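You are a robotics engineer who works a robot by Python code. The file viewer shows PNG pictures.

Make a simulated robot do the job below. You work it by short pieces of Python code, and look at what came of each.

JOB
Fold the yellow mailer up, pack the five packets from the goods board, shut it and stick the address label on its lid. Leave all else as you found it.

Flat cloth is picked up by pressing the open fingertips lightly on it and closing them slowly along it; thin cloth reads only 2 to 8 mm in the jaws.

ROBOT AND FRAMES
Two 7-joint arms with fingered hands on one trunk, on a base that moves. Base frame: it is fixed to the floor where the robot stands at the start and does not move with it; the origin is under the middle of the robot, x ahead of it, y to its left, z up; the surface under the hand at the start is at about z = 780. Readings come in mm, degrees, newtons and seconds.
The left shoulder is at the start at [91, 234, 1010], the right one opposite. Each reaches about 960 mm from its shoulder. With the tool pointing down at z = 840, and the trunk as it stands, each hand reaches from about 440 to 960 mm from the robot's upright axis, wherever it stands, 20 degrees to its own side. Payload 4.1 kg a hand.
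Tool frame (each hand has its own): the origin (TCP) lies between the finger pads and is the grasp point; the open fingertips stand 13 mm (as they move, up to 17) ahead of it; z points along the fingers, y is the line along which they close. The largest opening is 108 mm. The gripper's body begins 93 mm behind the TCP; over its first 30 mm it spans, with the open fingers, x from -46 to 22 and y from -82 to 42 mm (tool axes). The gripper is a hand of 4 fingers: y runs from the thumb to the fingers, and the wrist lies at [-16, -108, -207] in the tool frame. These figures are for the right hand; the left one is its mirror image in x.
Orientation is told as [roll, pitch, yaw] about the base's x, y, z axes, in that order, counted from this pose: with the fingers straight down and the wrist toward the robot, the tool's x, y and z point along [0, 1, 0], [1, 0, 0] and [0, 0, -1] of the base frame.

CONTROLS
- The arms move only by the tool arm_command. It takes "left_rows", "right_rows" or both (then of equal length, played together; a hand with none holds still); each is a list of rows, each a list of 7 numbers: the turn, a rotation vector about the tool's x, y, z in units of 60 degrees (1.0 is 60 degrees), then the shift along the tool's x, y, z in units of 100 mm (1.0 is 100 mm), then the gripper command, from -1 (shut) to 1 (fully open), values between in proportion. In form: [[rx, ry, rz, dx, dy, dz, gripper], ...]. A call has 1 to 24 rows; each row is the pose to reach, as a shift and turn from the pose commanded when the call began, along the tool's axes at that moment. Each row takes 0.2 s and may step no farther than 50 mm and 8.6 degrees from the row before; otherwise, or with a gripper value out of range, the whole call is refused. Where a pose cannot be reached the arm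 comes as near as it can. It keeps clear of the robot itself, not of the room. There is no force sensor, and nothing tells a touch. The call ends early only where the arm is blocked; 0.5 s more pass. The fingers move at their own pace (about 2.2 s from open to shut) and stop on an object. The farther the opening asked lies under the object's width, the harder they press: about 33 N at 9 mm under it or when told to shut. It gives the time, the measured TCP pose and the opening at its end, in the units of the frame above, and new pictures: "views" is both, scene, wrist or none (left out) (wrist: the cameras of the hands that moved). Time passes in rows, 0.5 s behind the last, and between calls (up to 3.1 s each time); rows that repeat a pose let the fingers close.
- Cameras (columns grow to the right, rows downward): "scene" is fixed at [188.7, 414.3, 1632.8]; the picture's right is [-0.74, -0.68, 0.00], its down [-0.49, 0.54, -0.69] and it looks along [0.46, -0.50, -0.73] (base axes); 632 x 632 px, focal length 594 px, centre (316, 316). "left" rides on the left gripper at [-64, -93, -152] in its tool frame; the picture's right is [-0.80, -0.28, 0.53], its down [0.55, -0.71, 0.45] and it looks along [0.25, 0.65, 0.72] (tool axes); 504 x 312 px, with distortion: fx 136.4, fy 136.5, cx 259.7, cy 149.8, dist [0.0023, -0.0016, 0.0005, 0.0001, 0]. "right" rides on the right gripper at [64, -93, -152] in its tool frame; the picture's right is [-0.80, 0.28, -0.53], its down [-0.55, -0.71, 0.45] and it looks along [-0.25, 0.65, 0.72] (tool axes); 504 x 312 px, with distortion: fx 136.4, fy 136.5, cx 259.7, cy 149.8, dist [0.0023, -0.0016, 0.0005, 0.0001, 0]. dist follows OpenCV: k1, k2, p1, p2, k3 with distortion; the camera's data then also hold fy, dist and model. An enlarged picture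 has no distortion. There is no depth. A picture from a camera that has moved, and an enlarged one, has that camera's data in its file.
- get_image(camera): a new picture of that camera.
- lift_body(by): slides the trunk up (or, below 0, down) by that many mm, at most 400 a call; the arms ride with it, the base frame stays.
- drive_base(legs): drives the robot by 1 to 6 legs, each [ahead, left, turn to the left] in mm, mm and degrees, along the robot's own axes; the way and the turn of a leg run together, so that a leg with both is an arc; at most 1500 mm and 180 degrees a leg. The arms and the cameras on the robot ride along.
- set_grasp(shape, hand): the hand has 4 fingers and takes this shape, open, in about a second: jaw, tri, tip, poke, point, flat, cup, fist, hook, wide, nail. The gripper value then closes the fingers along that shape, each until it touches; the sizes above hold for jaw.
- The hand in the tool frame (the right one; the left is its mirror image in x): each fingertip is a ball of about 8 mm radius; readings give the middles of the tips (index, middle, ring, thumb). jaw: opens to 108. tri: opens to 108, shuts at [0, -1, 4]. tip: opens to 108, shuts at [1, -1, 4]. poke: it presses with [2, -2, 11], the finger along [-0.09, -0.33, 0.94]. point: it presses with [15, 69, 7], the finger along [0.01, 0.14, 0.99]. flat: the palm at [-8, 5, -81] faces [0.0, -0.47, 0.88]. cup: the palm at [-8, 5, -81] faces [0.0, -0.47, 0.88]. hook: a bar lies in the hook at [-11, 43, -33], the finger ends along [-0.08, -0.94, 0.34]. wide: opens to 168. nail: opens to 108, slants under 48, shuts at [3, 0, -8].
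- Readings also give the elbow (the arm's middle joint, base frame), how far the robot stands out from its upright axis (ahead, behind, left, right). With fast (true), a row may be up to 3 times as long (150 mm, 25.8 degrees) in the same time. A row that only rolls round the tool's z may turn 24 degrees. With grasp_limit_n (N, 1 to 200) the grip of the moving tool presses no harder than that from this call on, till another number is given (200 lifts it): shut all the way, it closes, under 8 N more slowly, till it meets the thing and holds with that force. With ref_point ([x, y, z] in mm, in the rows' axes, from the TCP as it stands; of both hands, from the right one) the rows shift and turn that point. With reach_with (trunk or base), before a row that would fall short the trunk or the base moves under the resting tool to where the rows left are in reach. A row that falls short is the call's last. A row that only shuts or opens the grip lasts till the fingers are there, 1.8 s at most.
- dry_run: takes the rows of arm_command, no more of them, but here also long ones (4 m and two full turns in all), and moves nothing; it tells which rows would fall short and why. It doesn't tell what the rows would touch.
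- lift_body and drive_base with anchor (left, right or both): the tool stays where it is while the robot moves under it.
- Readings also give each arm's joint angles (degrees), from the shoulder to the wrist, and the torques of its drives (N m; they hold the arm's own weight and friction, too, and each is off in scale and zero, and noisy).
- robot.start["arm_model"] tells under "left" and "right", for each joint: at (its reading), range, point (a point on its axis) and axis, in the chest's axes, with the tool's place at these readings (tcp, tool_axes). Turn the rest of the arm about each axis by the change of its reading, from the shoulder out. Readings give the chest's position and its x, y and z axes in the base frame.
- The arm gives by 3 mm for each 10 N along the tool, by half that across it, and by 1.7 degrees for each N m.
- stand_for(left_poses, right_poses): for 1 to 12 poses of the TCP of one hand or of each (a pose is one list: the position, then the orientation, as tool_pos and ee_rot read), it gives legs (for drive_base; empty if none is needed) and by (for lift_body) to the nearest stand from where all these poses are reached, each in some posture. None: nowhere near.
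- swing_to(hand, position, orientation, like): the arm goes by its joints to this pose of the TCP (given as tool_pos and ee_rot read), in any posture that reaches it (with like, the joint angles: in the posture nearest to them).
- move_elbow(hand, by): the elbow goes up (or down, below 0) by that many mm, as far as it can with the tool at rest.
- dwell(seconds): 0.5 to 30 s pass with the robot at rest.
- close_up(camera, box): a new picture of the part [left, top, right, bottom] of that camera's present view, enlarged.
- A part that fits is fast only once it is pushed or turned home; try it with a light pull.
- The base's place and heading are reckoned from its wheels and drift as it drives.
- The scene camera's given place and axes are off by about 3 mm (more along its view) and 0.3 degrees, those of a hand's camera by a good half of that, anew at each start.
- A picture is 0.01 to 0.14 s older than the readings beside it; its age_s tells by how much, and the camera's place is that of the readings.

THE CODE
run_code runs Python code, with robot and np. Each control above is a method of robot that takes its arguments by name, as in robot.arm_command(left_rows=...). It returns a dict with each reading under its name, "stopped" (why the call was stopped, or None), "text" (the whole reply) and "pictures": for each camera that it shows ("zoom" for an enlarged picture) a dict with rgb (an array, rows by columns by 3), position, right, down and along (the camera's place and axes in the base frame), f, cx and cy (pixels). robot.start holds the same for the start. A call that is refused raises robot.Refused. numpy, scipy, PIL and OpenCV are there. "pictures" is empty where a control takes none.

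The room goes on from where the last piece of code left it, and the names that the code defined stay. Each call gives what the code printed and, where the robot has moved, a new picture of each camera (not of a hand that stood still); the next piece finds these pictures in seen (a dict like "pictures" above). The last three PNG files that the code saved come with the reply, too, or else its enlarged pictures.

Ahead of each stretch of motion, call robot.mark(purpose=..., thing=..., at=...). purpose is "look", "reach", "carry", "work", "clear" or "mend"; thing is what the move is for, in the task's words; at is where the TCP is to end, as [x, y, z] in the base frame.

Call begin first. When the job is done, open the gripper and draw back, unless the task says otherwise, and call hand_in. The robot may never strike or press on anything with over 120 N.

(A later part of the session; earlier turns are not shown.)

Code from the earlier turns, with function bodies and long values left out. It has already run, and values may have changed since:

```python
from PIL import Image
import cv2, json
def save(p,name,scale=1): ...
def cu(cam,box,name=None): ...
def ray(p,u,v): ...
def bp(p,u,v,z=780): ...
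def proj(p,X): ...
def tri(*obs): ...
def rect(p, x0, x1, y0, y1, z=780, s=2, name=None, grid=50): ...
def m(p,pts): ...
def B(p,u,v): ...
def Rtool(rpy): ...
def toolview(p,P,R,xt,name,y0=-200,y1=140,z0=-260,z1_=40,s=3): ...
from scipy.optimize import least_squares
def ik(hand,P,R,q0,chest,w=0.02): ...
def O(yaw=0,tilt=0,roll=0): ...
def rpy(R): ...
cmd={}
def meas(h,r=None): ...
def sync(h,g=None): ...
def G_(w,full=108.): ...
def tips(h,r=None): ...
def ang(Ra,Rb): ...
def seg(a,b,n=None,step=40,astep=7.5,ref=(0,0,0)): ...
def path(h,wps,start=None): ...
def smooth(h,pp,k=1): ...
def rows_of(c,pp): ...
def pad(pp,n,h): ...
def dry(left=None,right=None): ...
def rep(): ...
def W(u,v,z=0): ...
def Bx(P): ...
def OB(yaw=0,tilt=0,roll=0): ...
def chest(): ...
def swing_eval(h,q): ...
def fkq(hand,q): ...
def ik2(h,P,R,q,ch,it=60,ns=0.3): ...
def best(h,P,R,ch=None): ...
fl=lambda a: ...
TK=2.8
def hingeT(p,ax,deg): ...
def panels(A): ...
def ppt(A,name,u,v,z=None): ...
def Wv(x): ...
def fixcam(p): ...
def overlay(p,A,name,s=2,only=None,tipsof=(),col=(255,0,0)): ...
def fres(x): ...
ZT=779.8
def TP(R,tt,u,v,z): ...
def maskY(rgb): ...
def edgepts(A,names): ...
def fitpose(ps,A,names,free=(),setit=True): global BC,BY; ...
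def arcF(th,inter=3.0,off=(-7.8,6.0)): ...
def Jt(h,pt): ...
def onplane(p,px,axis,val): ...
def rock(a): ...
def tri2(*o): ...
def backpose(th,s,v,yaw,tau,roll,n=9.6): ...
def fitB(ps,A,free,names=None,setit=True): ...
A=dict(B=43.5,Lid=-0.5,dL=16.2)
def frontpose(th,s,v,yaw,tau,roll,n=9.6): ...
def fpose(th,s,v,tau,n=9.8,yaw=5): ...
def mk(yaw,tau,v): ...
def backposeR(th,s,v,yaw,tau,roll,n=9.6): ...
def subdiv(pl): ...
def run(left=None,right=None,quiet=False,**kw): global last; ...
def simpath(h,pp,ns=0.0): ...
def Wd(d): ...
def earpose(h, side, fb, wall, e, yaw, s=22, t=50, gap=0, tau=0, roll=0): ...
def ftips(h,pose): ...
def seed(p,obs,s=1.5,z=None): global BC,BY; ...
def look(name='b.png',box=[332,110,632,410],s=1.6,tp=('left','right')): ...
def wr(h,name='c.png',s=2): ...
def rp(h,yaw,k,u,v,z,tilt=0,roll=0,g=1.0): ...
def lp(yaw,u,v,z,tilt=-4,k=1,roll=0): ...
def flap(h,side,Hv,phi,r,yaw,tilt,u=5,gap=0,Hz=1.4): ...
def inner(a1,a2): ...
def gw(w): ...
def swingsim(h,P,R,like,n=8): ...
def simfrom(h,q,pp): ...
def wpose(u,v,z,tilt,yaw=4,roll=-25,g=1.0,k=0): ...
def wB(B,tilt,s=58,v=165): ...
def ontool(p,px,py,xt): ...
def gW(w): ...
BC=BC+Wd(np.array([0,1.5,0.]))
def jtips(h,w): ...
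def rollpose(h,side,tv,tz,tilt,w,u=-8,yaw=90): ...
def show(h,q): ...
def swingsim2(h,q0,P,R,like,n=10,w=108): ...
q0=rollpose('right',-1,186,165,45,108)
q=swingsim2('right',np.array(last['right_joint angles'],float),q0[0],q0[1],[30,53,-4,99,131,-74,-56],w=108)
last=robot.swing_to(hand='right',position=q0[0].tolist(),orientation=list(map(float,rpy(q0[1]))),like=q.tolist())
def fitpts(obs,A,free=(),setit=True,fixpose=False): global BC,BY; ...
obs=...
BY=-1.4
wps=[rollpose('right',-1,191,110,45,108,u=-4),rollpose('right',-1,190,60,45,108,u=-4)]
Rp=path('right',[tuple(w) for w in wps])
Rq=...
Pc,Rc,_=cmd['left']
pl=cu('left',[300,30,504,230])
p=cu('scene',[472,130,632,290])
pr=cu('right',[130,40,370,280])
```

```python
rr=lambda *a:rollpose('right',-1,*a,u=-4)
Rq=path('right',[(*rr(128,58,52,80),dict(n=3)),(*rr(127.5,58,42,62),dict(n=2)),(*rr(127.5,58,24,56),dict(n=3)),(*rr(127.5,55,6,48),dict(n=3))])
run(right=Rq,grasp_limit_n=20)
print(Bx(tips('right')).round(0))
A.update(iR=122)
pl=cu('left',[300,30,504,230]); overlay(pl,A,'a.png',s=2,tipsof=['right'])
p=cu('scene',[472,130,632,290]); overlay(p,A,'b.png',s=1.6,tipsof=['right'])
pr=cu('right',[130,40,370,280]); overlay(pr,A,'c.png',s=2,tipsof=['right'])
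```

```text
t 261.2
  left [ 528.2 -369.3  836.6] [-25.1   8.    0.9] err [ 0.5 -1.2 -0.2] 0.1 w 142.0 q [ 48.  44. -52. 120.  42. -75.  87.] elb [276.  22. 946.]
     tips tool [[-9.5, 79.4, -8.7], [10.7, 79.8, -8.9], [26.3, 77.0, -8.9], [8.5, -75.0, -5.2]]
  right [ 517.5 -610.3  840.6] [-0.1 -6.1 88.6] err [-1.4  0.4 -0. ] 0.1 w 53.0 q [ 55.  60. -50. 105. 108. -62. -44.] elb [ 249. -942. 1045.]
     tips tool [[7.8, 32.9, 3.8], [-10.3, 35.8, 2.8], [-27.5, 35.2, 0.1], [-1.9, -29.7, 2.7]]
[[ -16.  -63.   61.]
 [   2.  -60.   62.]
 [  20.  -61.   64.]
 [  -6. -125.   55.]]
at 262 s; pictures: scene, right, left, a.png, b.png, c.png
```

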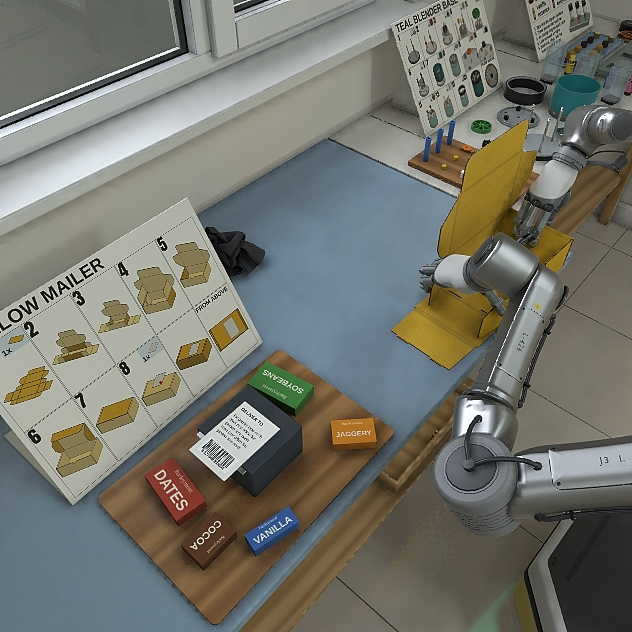

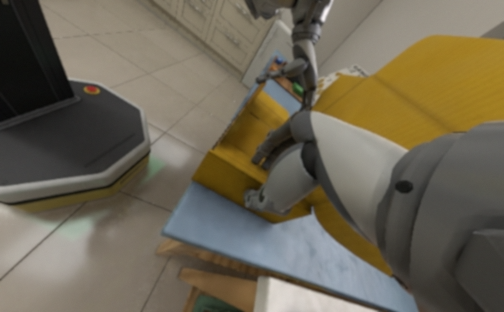

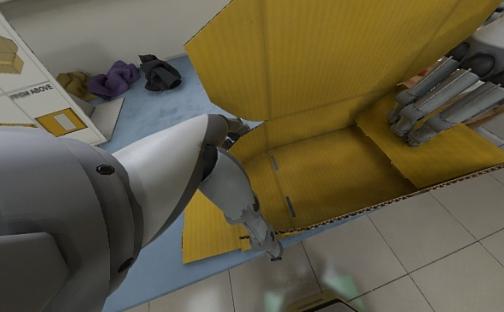

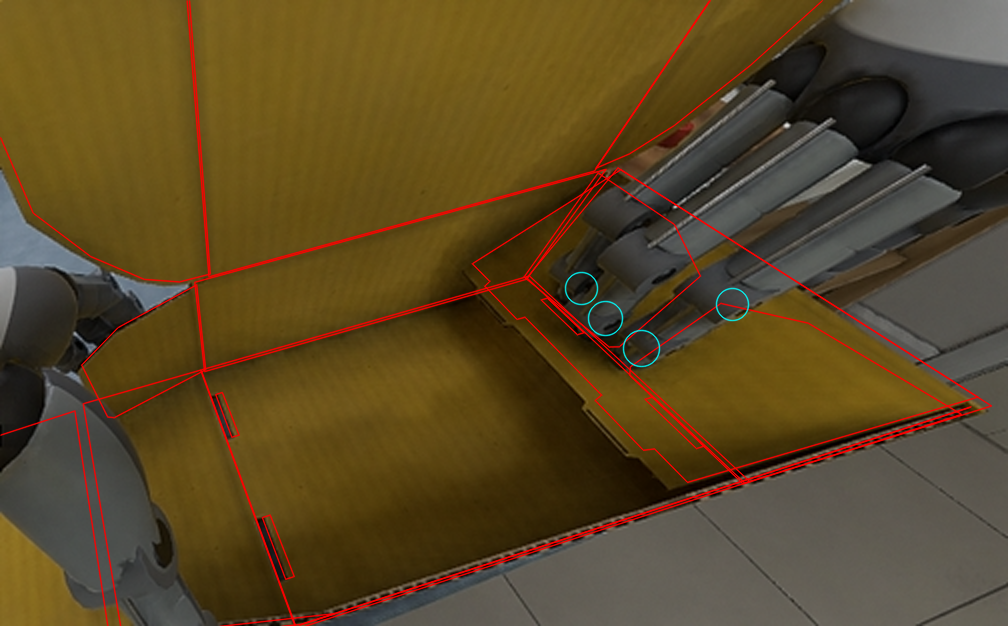

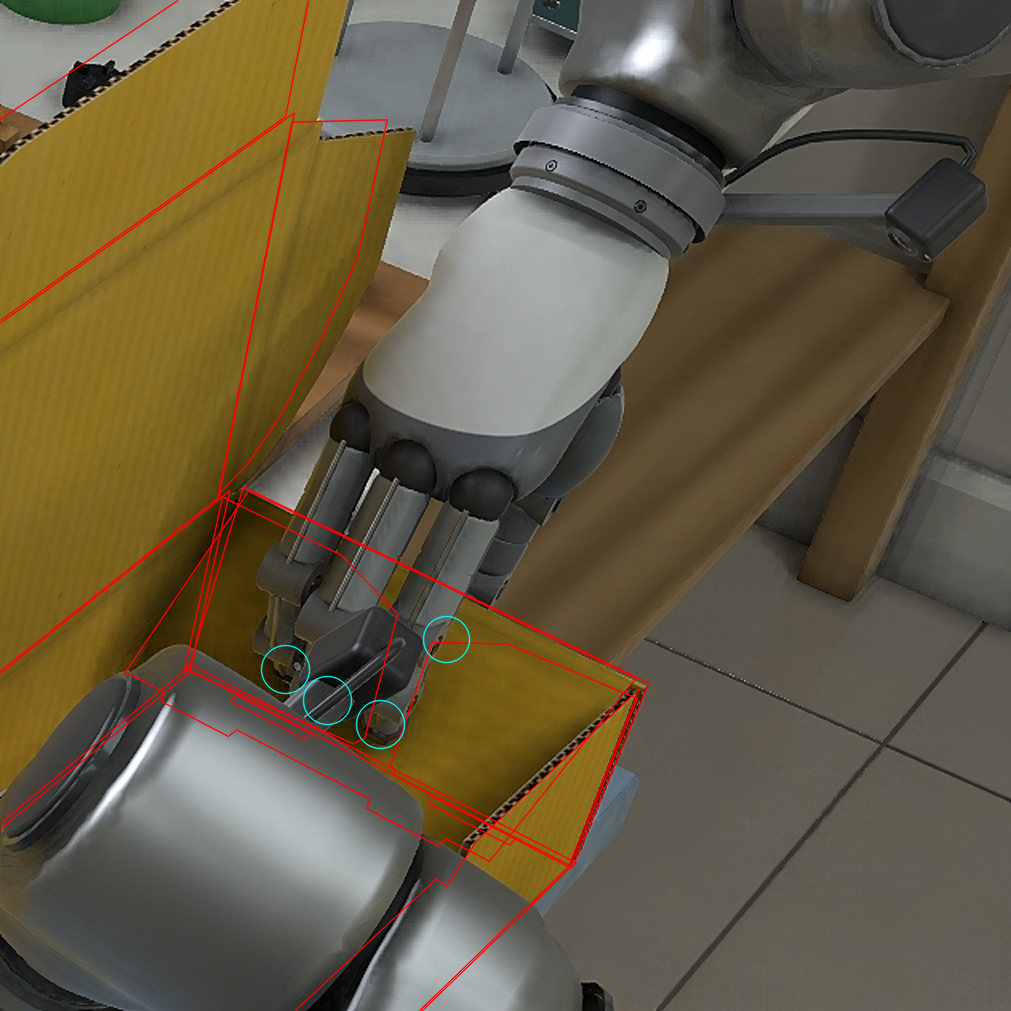

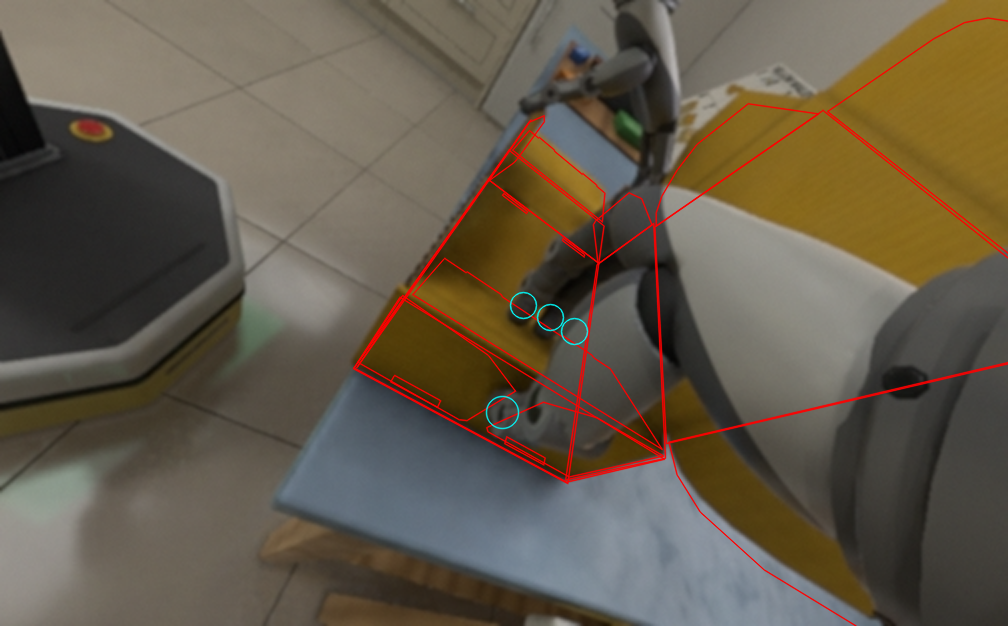

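```python
BC=BC+Wd(np.array([0,2,0.]))
Rq=path('right',[(*rr(127.5,48,-5,33),dict(n=3)),(*rr(127.5,43,-7,19),dict(n=3))])
run(right=Rq,quiet=True)
pl1=cu('left',[340,90,460,220],'a.png')
print(Bx(tips('right')).round(0),last['right_gripper_width'] if 'right_gripper_width' in last else '')
q=rr(127.5,42,-5,8.5)
run(right=path('right',[(q[0],q[1],gw(8),dict(n=2)),(q[0],q[1],-1,dict(n=1))]))
print(Bx(tips('right')).round(0))
A.update(iR=180,oR=90,B=89)
pl=cu('left',[340,90,460,220]); save(pl,'b.png')
p=cu('scene',[472,130,632,290]); overlay(p,A,'c.png',s=1.6,tipsof=['right'])
```

```text
[[ -15.  -91.   38.]
 [   4.  -88.   38.]
 [  21.  -91.   41.]
 [  -5. -129.   44.]] 29.4
t 265.1
  left [ 527.9 -369.1  836.2] [-25.1   8.1   0.9] err [ 0.2 -1.  -0.6] 0.2 w 140.8 q [ 48.  44. -52. 120.  42. -75.  87.] elb [276.  22. 946.]
     tips tool [[-9.3, 78.5, -7.1], [10.4, 76.4, -6.2], [27.4, 72.4, -6.6], [9.5, -78.4, -5.7]]
  right [ 520.1 -626.6  825.3] [ 0.2  4.8 88.5] err [-1.3  1.3  2.1] 0.3 w 20.7 q [ 58.  59. -56. 105. 100. -66. -38.] elb [ 262. -930. 1054.]
     tips tool [[9.2, 18.2, 4.7], [-8.8, 18.7, 4.1], [-26.9, 18.2, 0.2], [0.5, -16.1, 1.5]]
[[ -14.  -96.   39.]
 [   4.  -96.   40.]
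 [  22.  -96.   44.]
 [  -5. -130.   45.]]
at 265 s; pictures: scene, right, a.png, b.png, c.png
```

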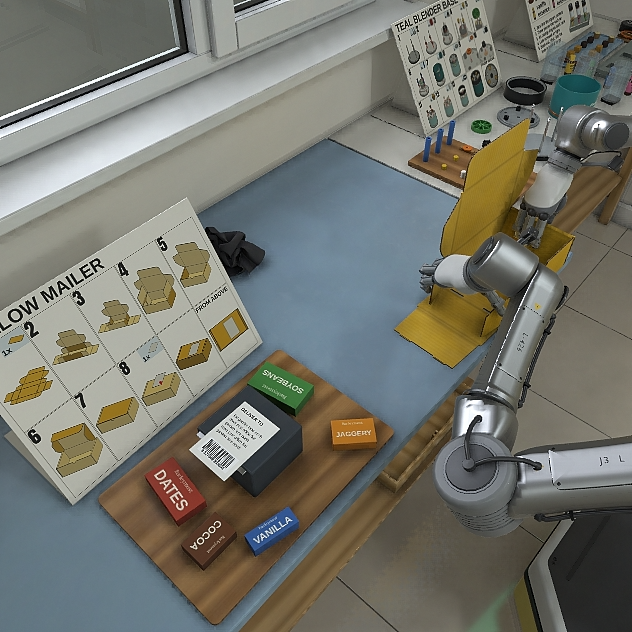

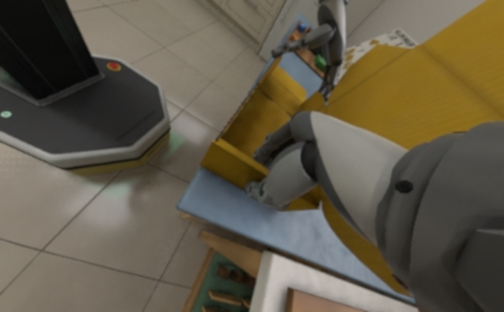

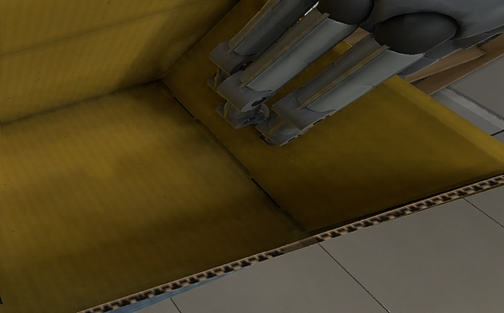

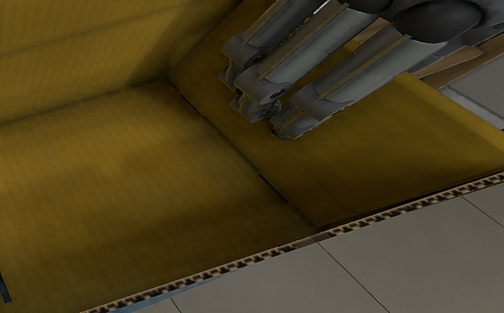

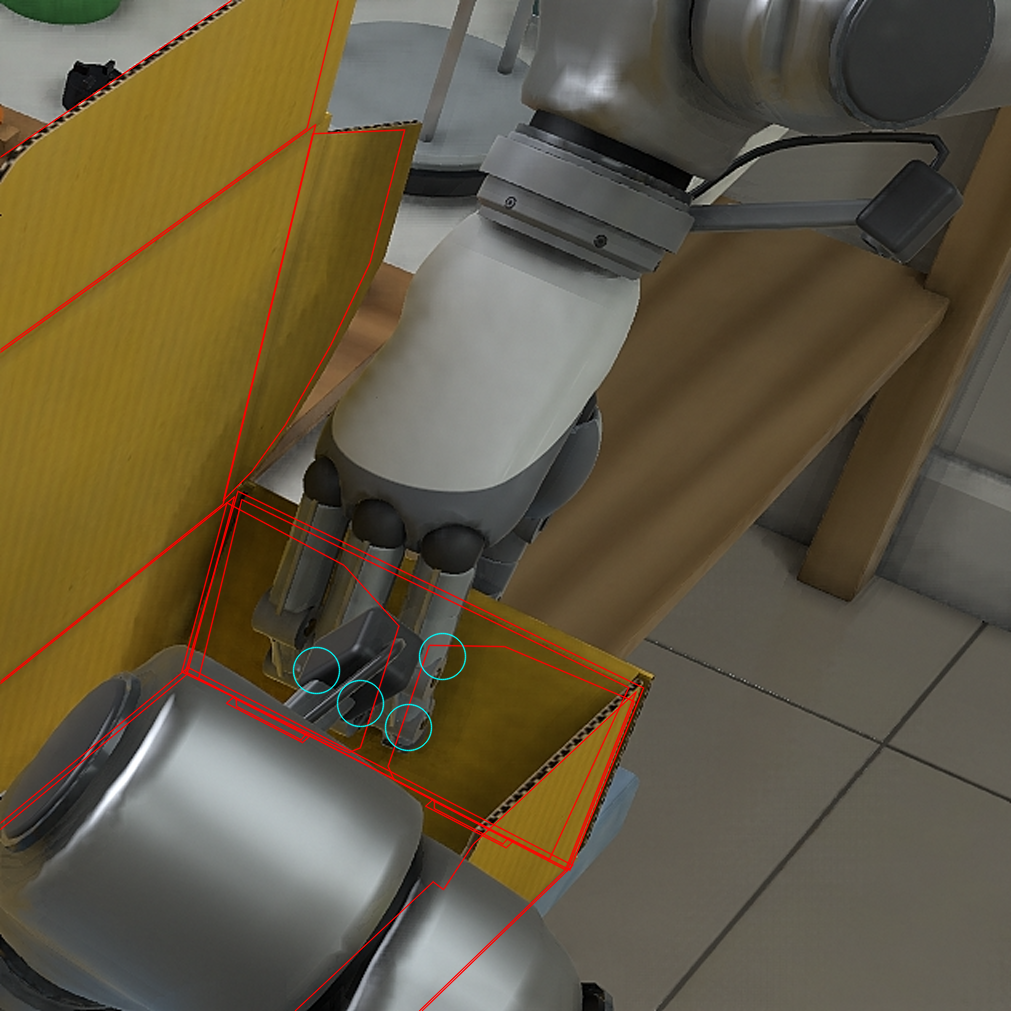

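```python
Pr,Rr_,_=cmd['right']
run(right=[[Pr,Rr_,-1]]*6,grasp_limit_n=35)
print(Bx(tips('right')).round(0))
pl=cu('left',[350,100,450,200]); 
def enh(p,name,g=2.2,s=2,off=5):
    im=cv2.resize(p['rgb'],None,fx=s,fy=s,interpolation=cv2.INTER_CUBIC).astype(float); Image.fromarray(np.clip((im-off)*g,0,255).astype(np.uint8)).save(name)
enh(pl,'b.png')
```

```text
t 266.9
  left [ 527.9 -369.2  836.3] [-25.1   8.1   0.9] err [ 0.2 -1.1 -0.5] 0.2 w 140.8 q [ 48.  44. -52. 120.  42. -75.  87.] elb [276.  22. 946.]
     tips tool [[-9.3, 78.5, -7.1], [10.4, 76.4, -6.2], [27.4, 72.4, -6.6], [9.5, -78.4, -5.7]]
  right [ 520.5 -628.8  823.9] [ 0.2  4.8 88.5] err [-0.9 -0.9  0.7] 0.3 w 18.2 q [ 58.  59. -56. 105. 100. -66. -38.] elb [ 262. -930. 1054.]
     tips tool [[9.2, 16.1, 3.9], [-9.1, 17.2, 4.0], [-26.6, 16.0, -0.5], [-0.3, -15.5, 2.0]]
[[ -14. -100.   39.]
 [   5.  -99.   39.]
 [  22. -100.   43.]
 [  -4. -132.   43.]]
at 267 s; pictures: scene, right, b.png
```

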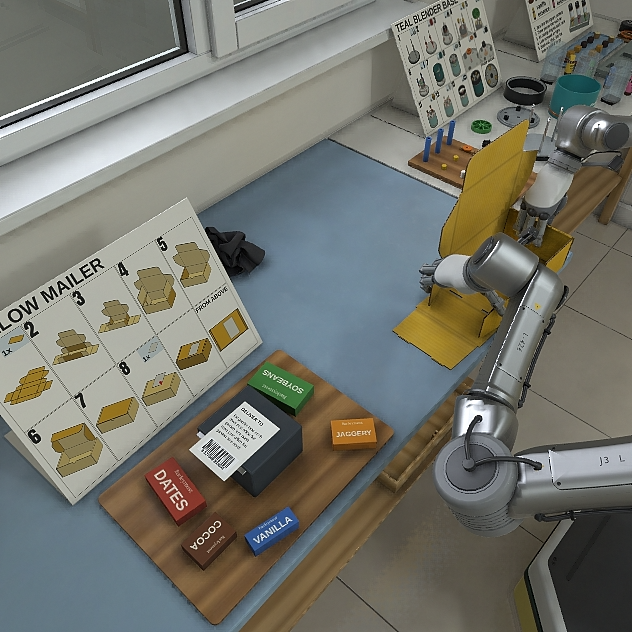

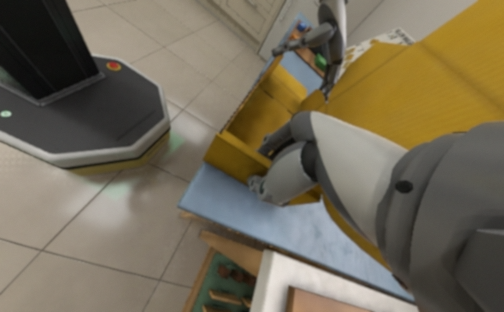

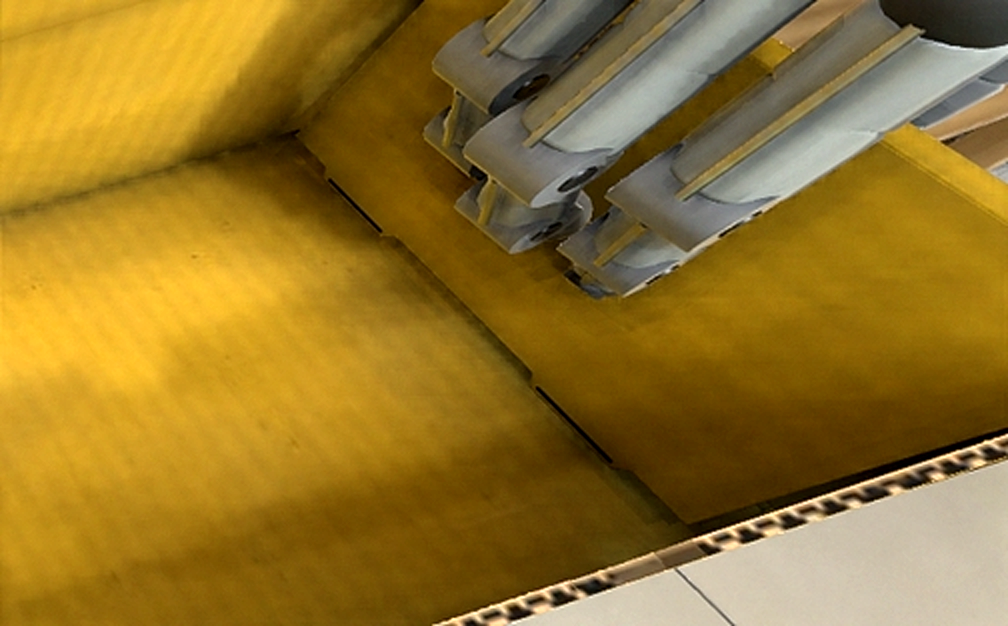

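```python
for px in ((328,180),(383,233),(537,388),(612,462),(300,131),(690,527)):
    print(px,Bx(bp(pl,px[0]/2,px[1]/2,ZT+2.8)).round(1))
pl2=cu('left',[240,130,330,230]); enh(pl2,'a.png',g=1.8)
pr=cu('right',[190,120,290,200]); overlay(pr,A,'c.png',s=2,only=['F','oR','iR','eFR'],tipsof=['right'])
print({k:v for k,v in last.items() if 'torq' in k}); print(last['text'][-900:])
```

```text
(328, 180) [ 51.1 -96.5   2.8]
(383, 233) [ 28.1 -97.2   2.8]
(537, 388) [-28.  -97.5   2.8]
(612, 462) [-50.6 -97.9   2.8]
(300, 131) [  71.8 -102.2    2.8]
(690, 527) [ -69.3 -100.8    2.8]
{'left_joint torques': [18.36, 7.88, 10.75, 4.39, -1.52, 0.61, -0.3], 'right_joint torques': [20.0, 9.47, 9.15, 2.45, -0.35, 0.62, 0.06]}
, 72.4, -6.6], [9.5, -78.4, -5.7]]
left_joint angles: [47.5, 44.1, -52.5, 120.4, 41.8, -74.7, 87.3]
left_joint torques: [18.36, 7.88, 10.75, 4.39, -1.52, 0.61, -0.3]
left_elbow: [276.4, 21.5, 946.3]
right_tool_pos: [520.5, -628.8, 823.9]
right_ee_rot: [0.2, 4.8, 88.5]
right_gripper_width: 18.2
right_shape: jaw
right_fingertips: [[9.2, 16.1, 3.9], [-9.1, 17.2, 4.0], [-26.6, 16.0, -0.5], [-0.3, -15.5, 2.0]]
right_joint angles: [58.4, 59.4, -55.7, 105.1, 99.5, -66.4, -38.0]
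right_joint torques: [20.0, 9.47, 9.15, 2.45, -0.35, 0.62, 0.06]
right_elbow: [262.4, -930.4, 1053.5]
right joints allow a turn about the tool's z of: [180.0, -150.0]
trunk travel left (down, up): [-617.0, 323.0]
robot x, y, heading: [-89.8, -423.9, -0.5]
stands out: [712.0, 289.0, 523.0, 582.0]
chest position: [-82.9, -425.5, 1109.6]
chest axes: [[0.9999, -0.0092, -0.0039], [0.0092, 1.0, 0.0004], [0.0039, -0.0005, 1.0]]
at 267 s; pictures: a.png, c.png
```

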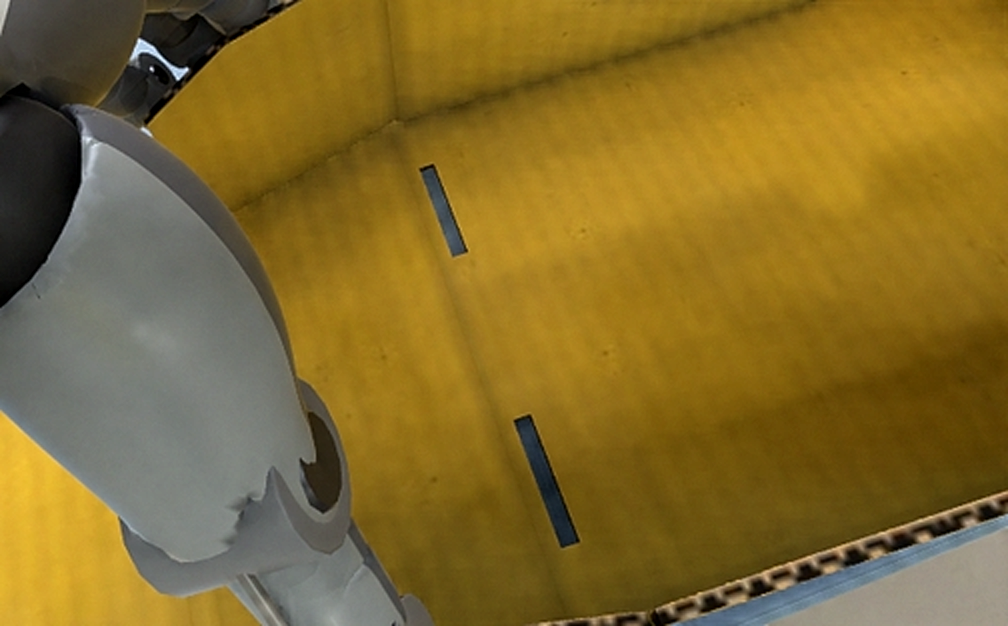

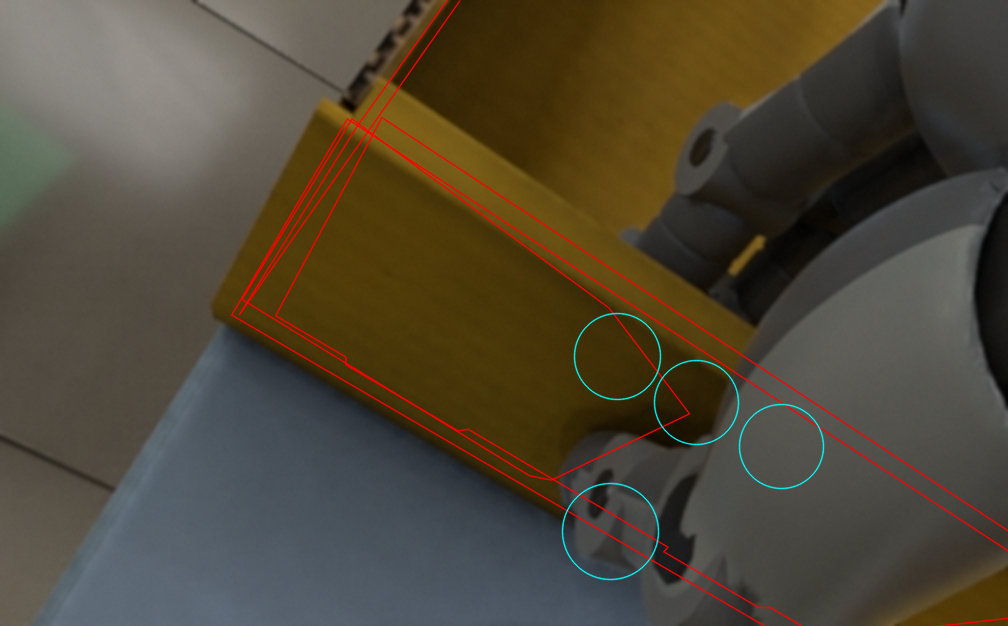

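```python
BC=BC+Wd(np.array([0,-2.5,0.]))
Rn=OB(90,0); P1=W(-2,-106,42); P2=W(-2,-104,23); P3=W(-2,-111,22)
Rq=path('right',[(P1,OB(90,-3),gw(34),dict(n=2)),(P2,Rn,gw(36),dict(n=2)),(P2,Rn,gw(36),dict(n=1))])
run(right=Rq,grasp_limit_n=200,quiet=True); print(Bx(tips('right')).round(0),last['right_gripper_width'])
Rq=path('right',[(P3,Rn,-1,dict(n=4)),(P3,Rn,-1,dict(n=4))])
run(right=Rq); print(Bx(tips('right')).round(0))
pl=cu('left',[350,100,450,200]); enh(pl,'b.png')
```

```text
[[ -11.  -79.   19.]
 [   8.  -79.   18.]
 [  23.  -78.   22.]
 [  -1. -131.   20.]] 36.4
t 270.7
  left [ 528.2 -369.3  836.2] [-25.1   8.1   0.9] err [ 0.5 -1.2 -0.6] 0.2 w 140.8 q [ 48.  44. -52. 120.  42. -75.  87.] elb [276.  22. 946.]
     tips tool [[-9.1, 79.4, -7.2], [10.4, 76.4, -6.2], [27.4, 72.4, -6.6], [9.5, -78.4, -5.7]]
  right [ 522.5 -625.4  800.8] [ 0.1  0.  88.8] err [-0.5  0.8 -1. ] 0.2 w 3.0 q [ 55.  58. -54. 103. 102. -63. -43.] elb [ 251. -936. 1033.]
     tips tool [[7.6, 9.0, 4.5], [-10.4, 8.4, 4.6], [-27.1, 9.0, 0.3], [1.5, -9.5, 2.8]]
[[ -10. -101.   17.]
 [   8. -102.   16.]
 [  25. -101.   21.]
 [  -4. -120.   18.]]
at 271 s; pictures: scene, right, b.png
```

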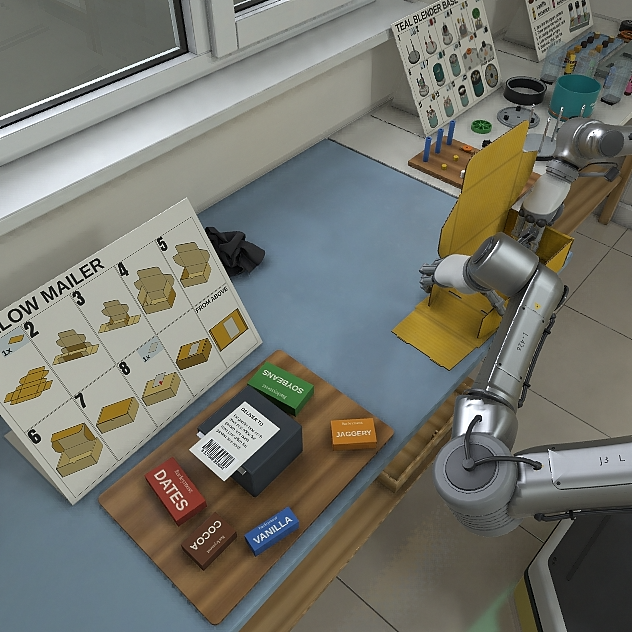

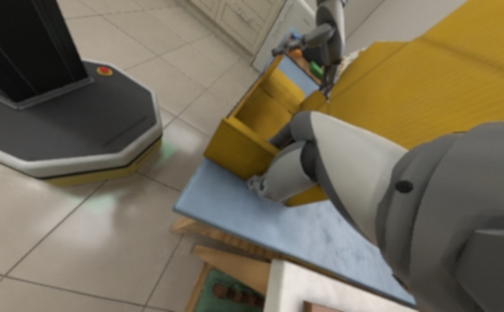

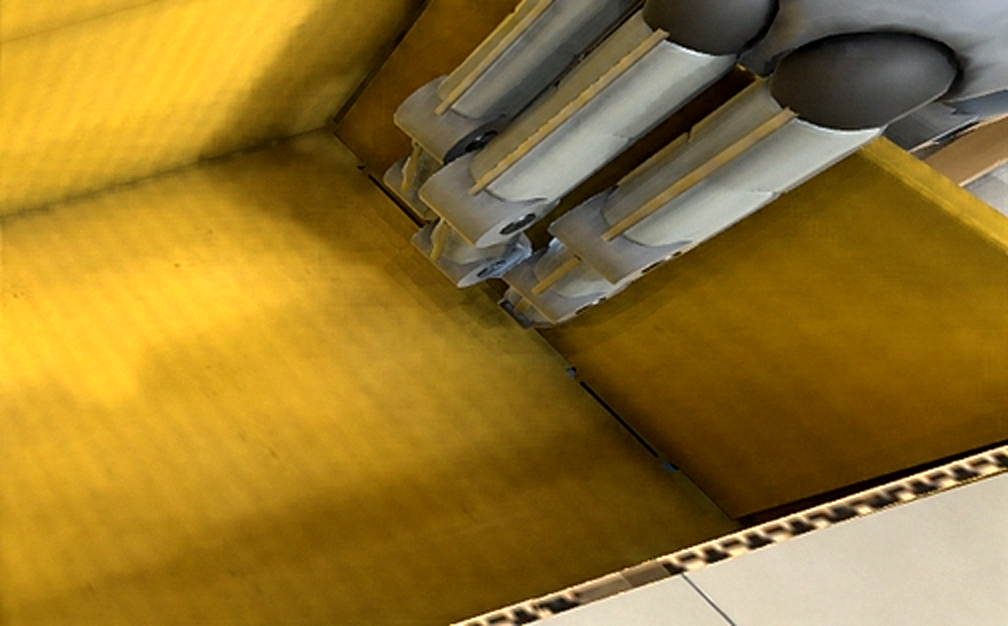

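```python
pz=cu('scene',[482,160,632,310])
BCs,BYs=BC.copy(),BY; BC=np.array([522.5,-514.7,0]); BY=-4.6
At=dict(F=45,eFR=145)
fitpts([(pz,'F',(-152,-115),(775,683),1.6),(pz,'eFR',(-133.7,-184),(567,712),1.6),(pz,'eFR',(-79,-183),(425,753),1.6)],At,['F','eFR'],fixpose=True)
At=dict(F=60,eFR=130)
fitpts([(pz,'F',(-152,-115),(757,646),1.6),(pz,'eFR',(-133.7,-184),(528,621),1.6),(pz,'eFR',(-79,-183),(406,694),1.6)],At,['F','eFR'],fixpose=True)
BC,BY=BCs,BYs
```

```text
pose [ 522.5 -514.7   -4.6] {'F': 49.6, 'eFR': 154.5}
[[0.9, 0.9], [-0.9, -0.3], [-1.1, 0.7]]
pose [ 522.5 -514.7   -4.6] {'F': 58.0, 'eFR': 136.4}
[[0.3, 2.4], [-1.2, 0.5], [-2.3, -0.4]]
at 271 s; pictures: 402_zoom.png
```

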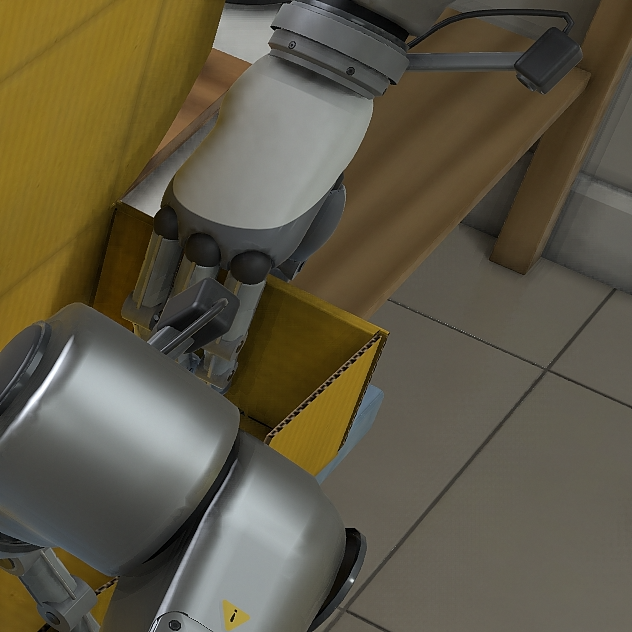

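```python
Pr,Rr_,_=cmd['right']
run(right=path('right',[(Pr,Rr_,gw(30),dict(n=1)),(Pr+[0,0,20],Rr_,gw(30),dict(n=2))])); print(Bx(tips('right')).round(0))
pl=cu('left',[340,80,460,210]); enh(pl,'b.png')
pl=cu('left',[170,40,500,280]); overlay(pl,A,'a.png',s=2,tipsof=['left'])
p=cu('scene',[392,110,632,350]); overlay(p,A,'c.png',s=1.6,tipsof=['right'])
```

```text
t 272.8
  left [ 528.1 -369.3  836.2] [-25.1   8.1   1. ] err [ 0.4 -1.2 -0.6] 0.2 w 140.8 q [ 47.  44. -53. 120.  42. -75.  87.] elb [275.  20. 948.]
     tips tool [[-9.1, 79.4, -7.2], [10.4, 76.4, -6.2], [27.4, 72.4, -6.6], [9.5, -78.4, -5.7]]
  right [ 522.2 -625.3  821.7] [-0.   0.1 88.5] err [-0.8  0.9 -0.1] 0.1 w 30.2 q [ 56.  60. -54. 104. 103. -64. -42.] elb [ 257. -934. 1048.]
     tips tool [[9.6, 21.5, 5.1], [-10.1, 22.6, 3.6], [-27.0, 22.8, 1.3], [-0.9, -24.7, 3.0]]
[[ -12.  -89.   37.]
 [   7.  -88.   38.]
 [  24.  -87.   41.]
 [  -2. -135.   39.]]
at 273 s; pictures: scene, right, b.png, a.png, c.png
```

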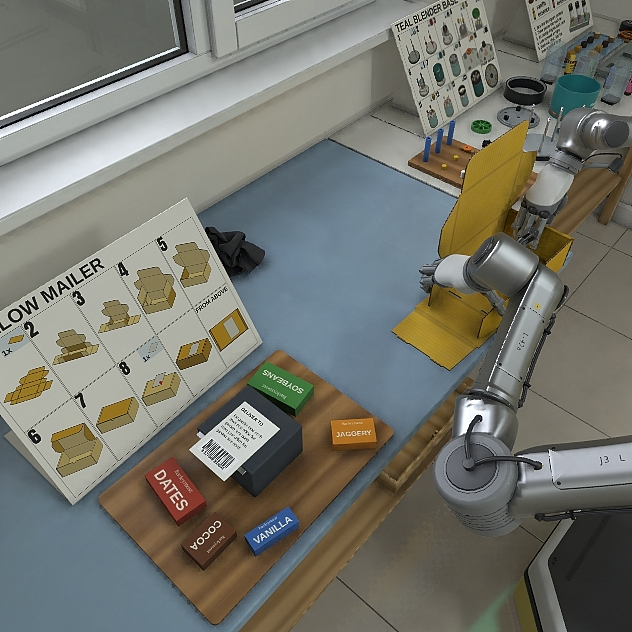

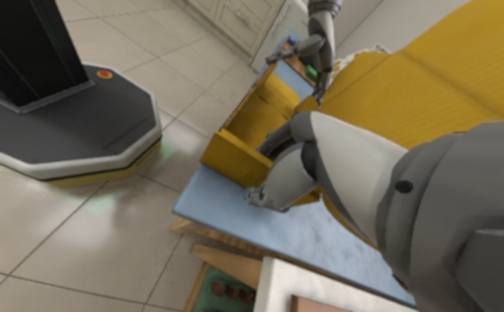

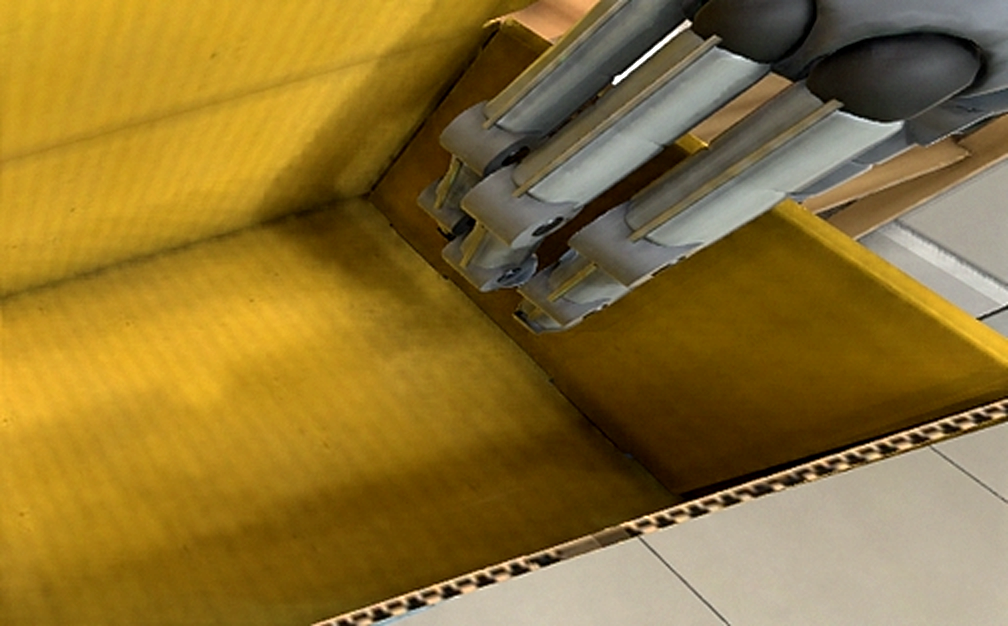

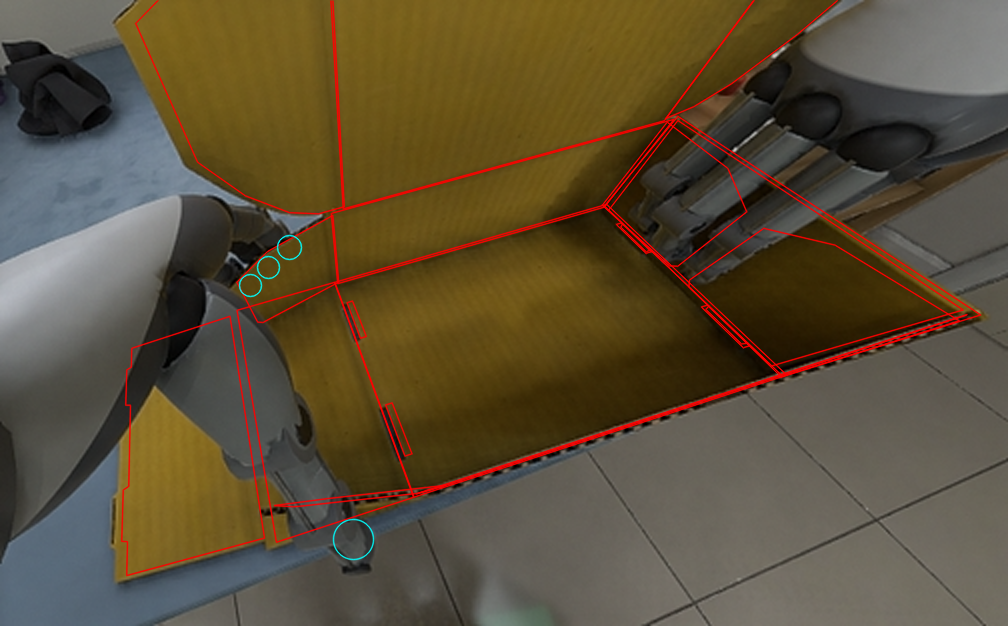

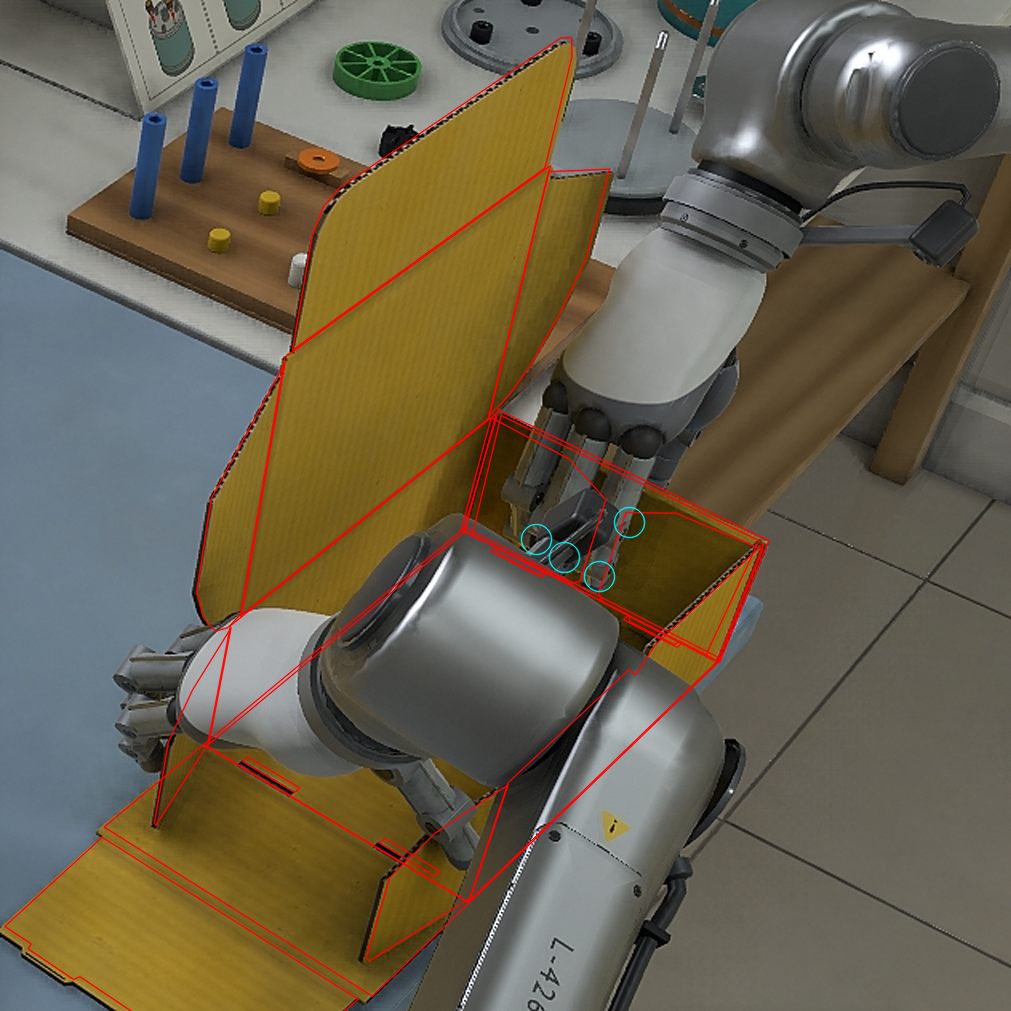

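```python
BC=BC+Wd(np.array([0,3,0.]))
print(Bx(meas('left')[0]).round(1),Bx(tips('left')).round(0))
Pr=W(-2,-114,42); Rn=OB(90,0)
robot.mark(purpose='work',thing='left ears of the mailer: fold them in',at=W(0,70,45).round().tolist())
run(right=path('right',[(Pr,Rn,-1,dict(n=2)),(Pr,Rn,-1,dict(n=2))]),quiet=True)
Lp=path('left',[(W(-1,147,63),OB(3,-6,-25),gW(105),dict(n=4)),(W(0,144,55),OB(3,-3,-25),gW(72),dict(n=4))])
run(left=Lp); print(Bx(tips('left')).round(0))
pl=cu('left',[140,40,470,280]); overlay(pl,A,'a.png',s=2,tipsof=['left'])
p=cu('scene',[402,200,552,350]); overlay(p,A,'c.png',s=1.6,tipsof=['left'])
```

```text
[ -3.2 142.9  56.4] [[ 77. 141.  55.]
 [ 72. 158.  47.]
 [ 66. 173.  41.]
 [-81. 151.  69.]]
t 277.4
  left [ 530.8 -368.3  834.9] [-24.8   3.2   1.8] err [-0.5  0.   0.1] 0.3 w 84.6 q [ 46.  44. -53. 122.  34. -74.  88.] elb [267.  21. 936.]
     tips tool [[-9.3, 48.0, 6.7], [9.4, 52.7, 3.5], [26.7, 60.3, 0.2], [3.0, -34.2, 4.2]]
  right [ 522.3 -625.3  821.6] [ 0.  -0.1 88.7] err [-0.7  0.9 -0.2] 0.1 w 1.8 q [ 56.  60. -54. 104. 103. -64. -42.] elb [ 257. -938. 1045.]
     tips tool [[8.9, 8.5, 4.4], [-7.9, 9.6, 3.9], [-27.1, 8.7, 0.0], [1.2, -10.5, 3.2]]
[[ 48. 135.  50.]
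 [ 51. 154.  45.]
 [ 58. 171.  40.]
 [-35. 143.  52.]]
at 278 s; pictures: scene, right, left, a.png, c.png
```

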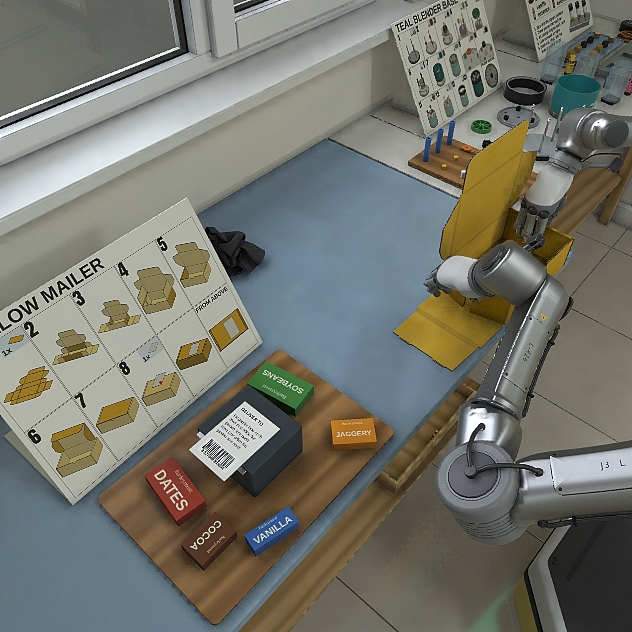

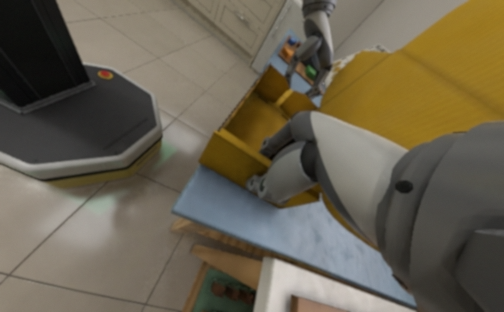

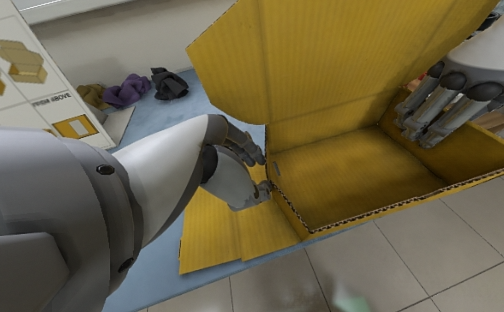

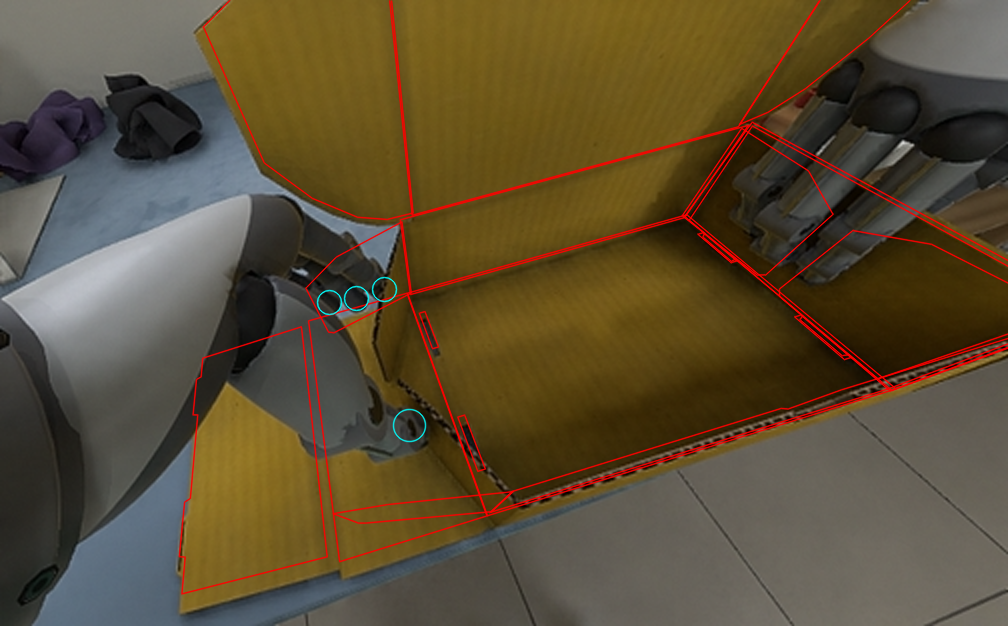

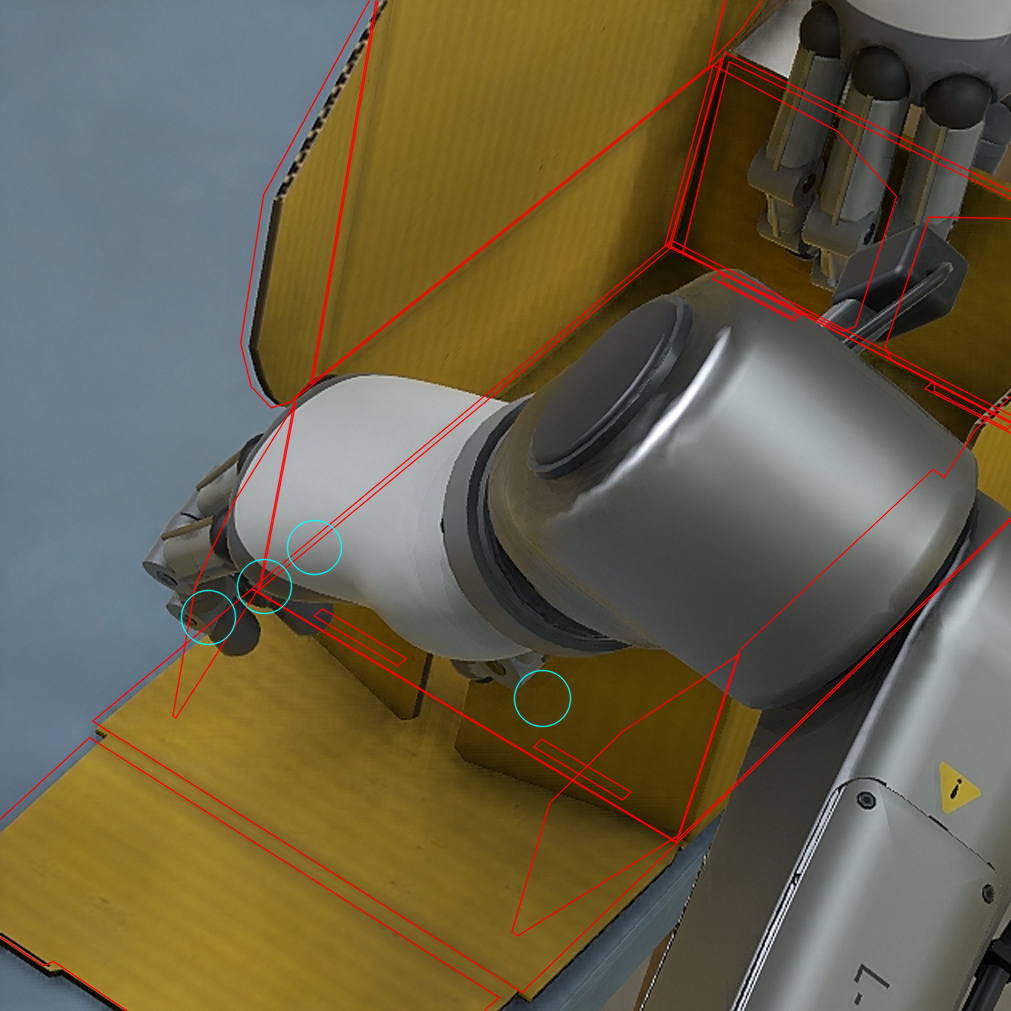

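```python
BY=-0.7; BC=BC+np.array([-2,0,0])
Lp=path('left',[(W(-3,122,50),OB(2,-2,-22),gW(58),dict(n=2)),(W(-3,98,48),OB(1,-1,-20),gW(58),dict(n=2)),(W(-4,76,48),OB(0,0,-16),gW(78),dict(n=2))])
run(left=Lp); print(Bx(tips('left')).round(0))
A.update(eFL=150,eBL=150)
pl=cu('left',[140,60,400,280]); overlay(pl,A,'a.png',s=2,tipsof=['left'])
pr=cu('right',[220,20,360,130]); overlay(pr,A,'c.png',s=2,tipsof=['left'],only=['F','B','eFL','eBL'])
p=cu('scene',[402,200,552,350]); overlay(p,A,'b.png',s=1.6,tipsof=['left'])
```

```text
t 279.7
  left [ 522.9 -438.4  826.6] [-16.2  -0.1  -0.6] err [ 0.1 -2.2 -1.2] 0.2 w 81.5 q [ 53.  34. -62. 118.  28. -83.  90.] elb [309. -48. 936.]
     tips tool [[-9.5, 50.9, 3.2], [10.1, 48.2, 4.3], [27.5, 47.0, -0.3], [5.8, -49.1, 2.6]]
  right [ 522.3 -624.9  821.9] [ 0.  -0.1 88.7] err [-0.7  1.3  0.1] 0.1 w 1.0 q [ 56.  60. -54. 104. 103. -64. -42.] elb [ 257. -938. 1045.]
     tips tool [[8.9, 8.5, 4.4], [-8.3, 7.5, 4.7], [-27.1, 8.7, 0.0], [1.2, -10.5, 3.2]]
[[ 47.  64.  46.]
 [ 44.  82.  40.]
 [ 43. 100.  39.]
 [-53.  79.  43.]]
at 280 s; pictures: scene, left, a.png, c.png, b.png
```

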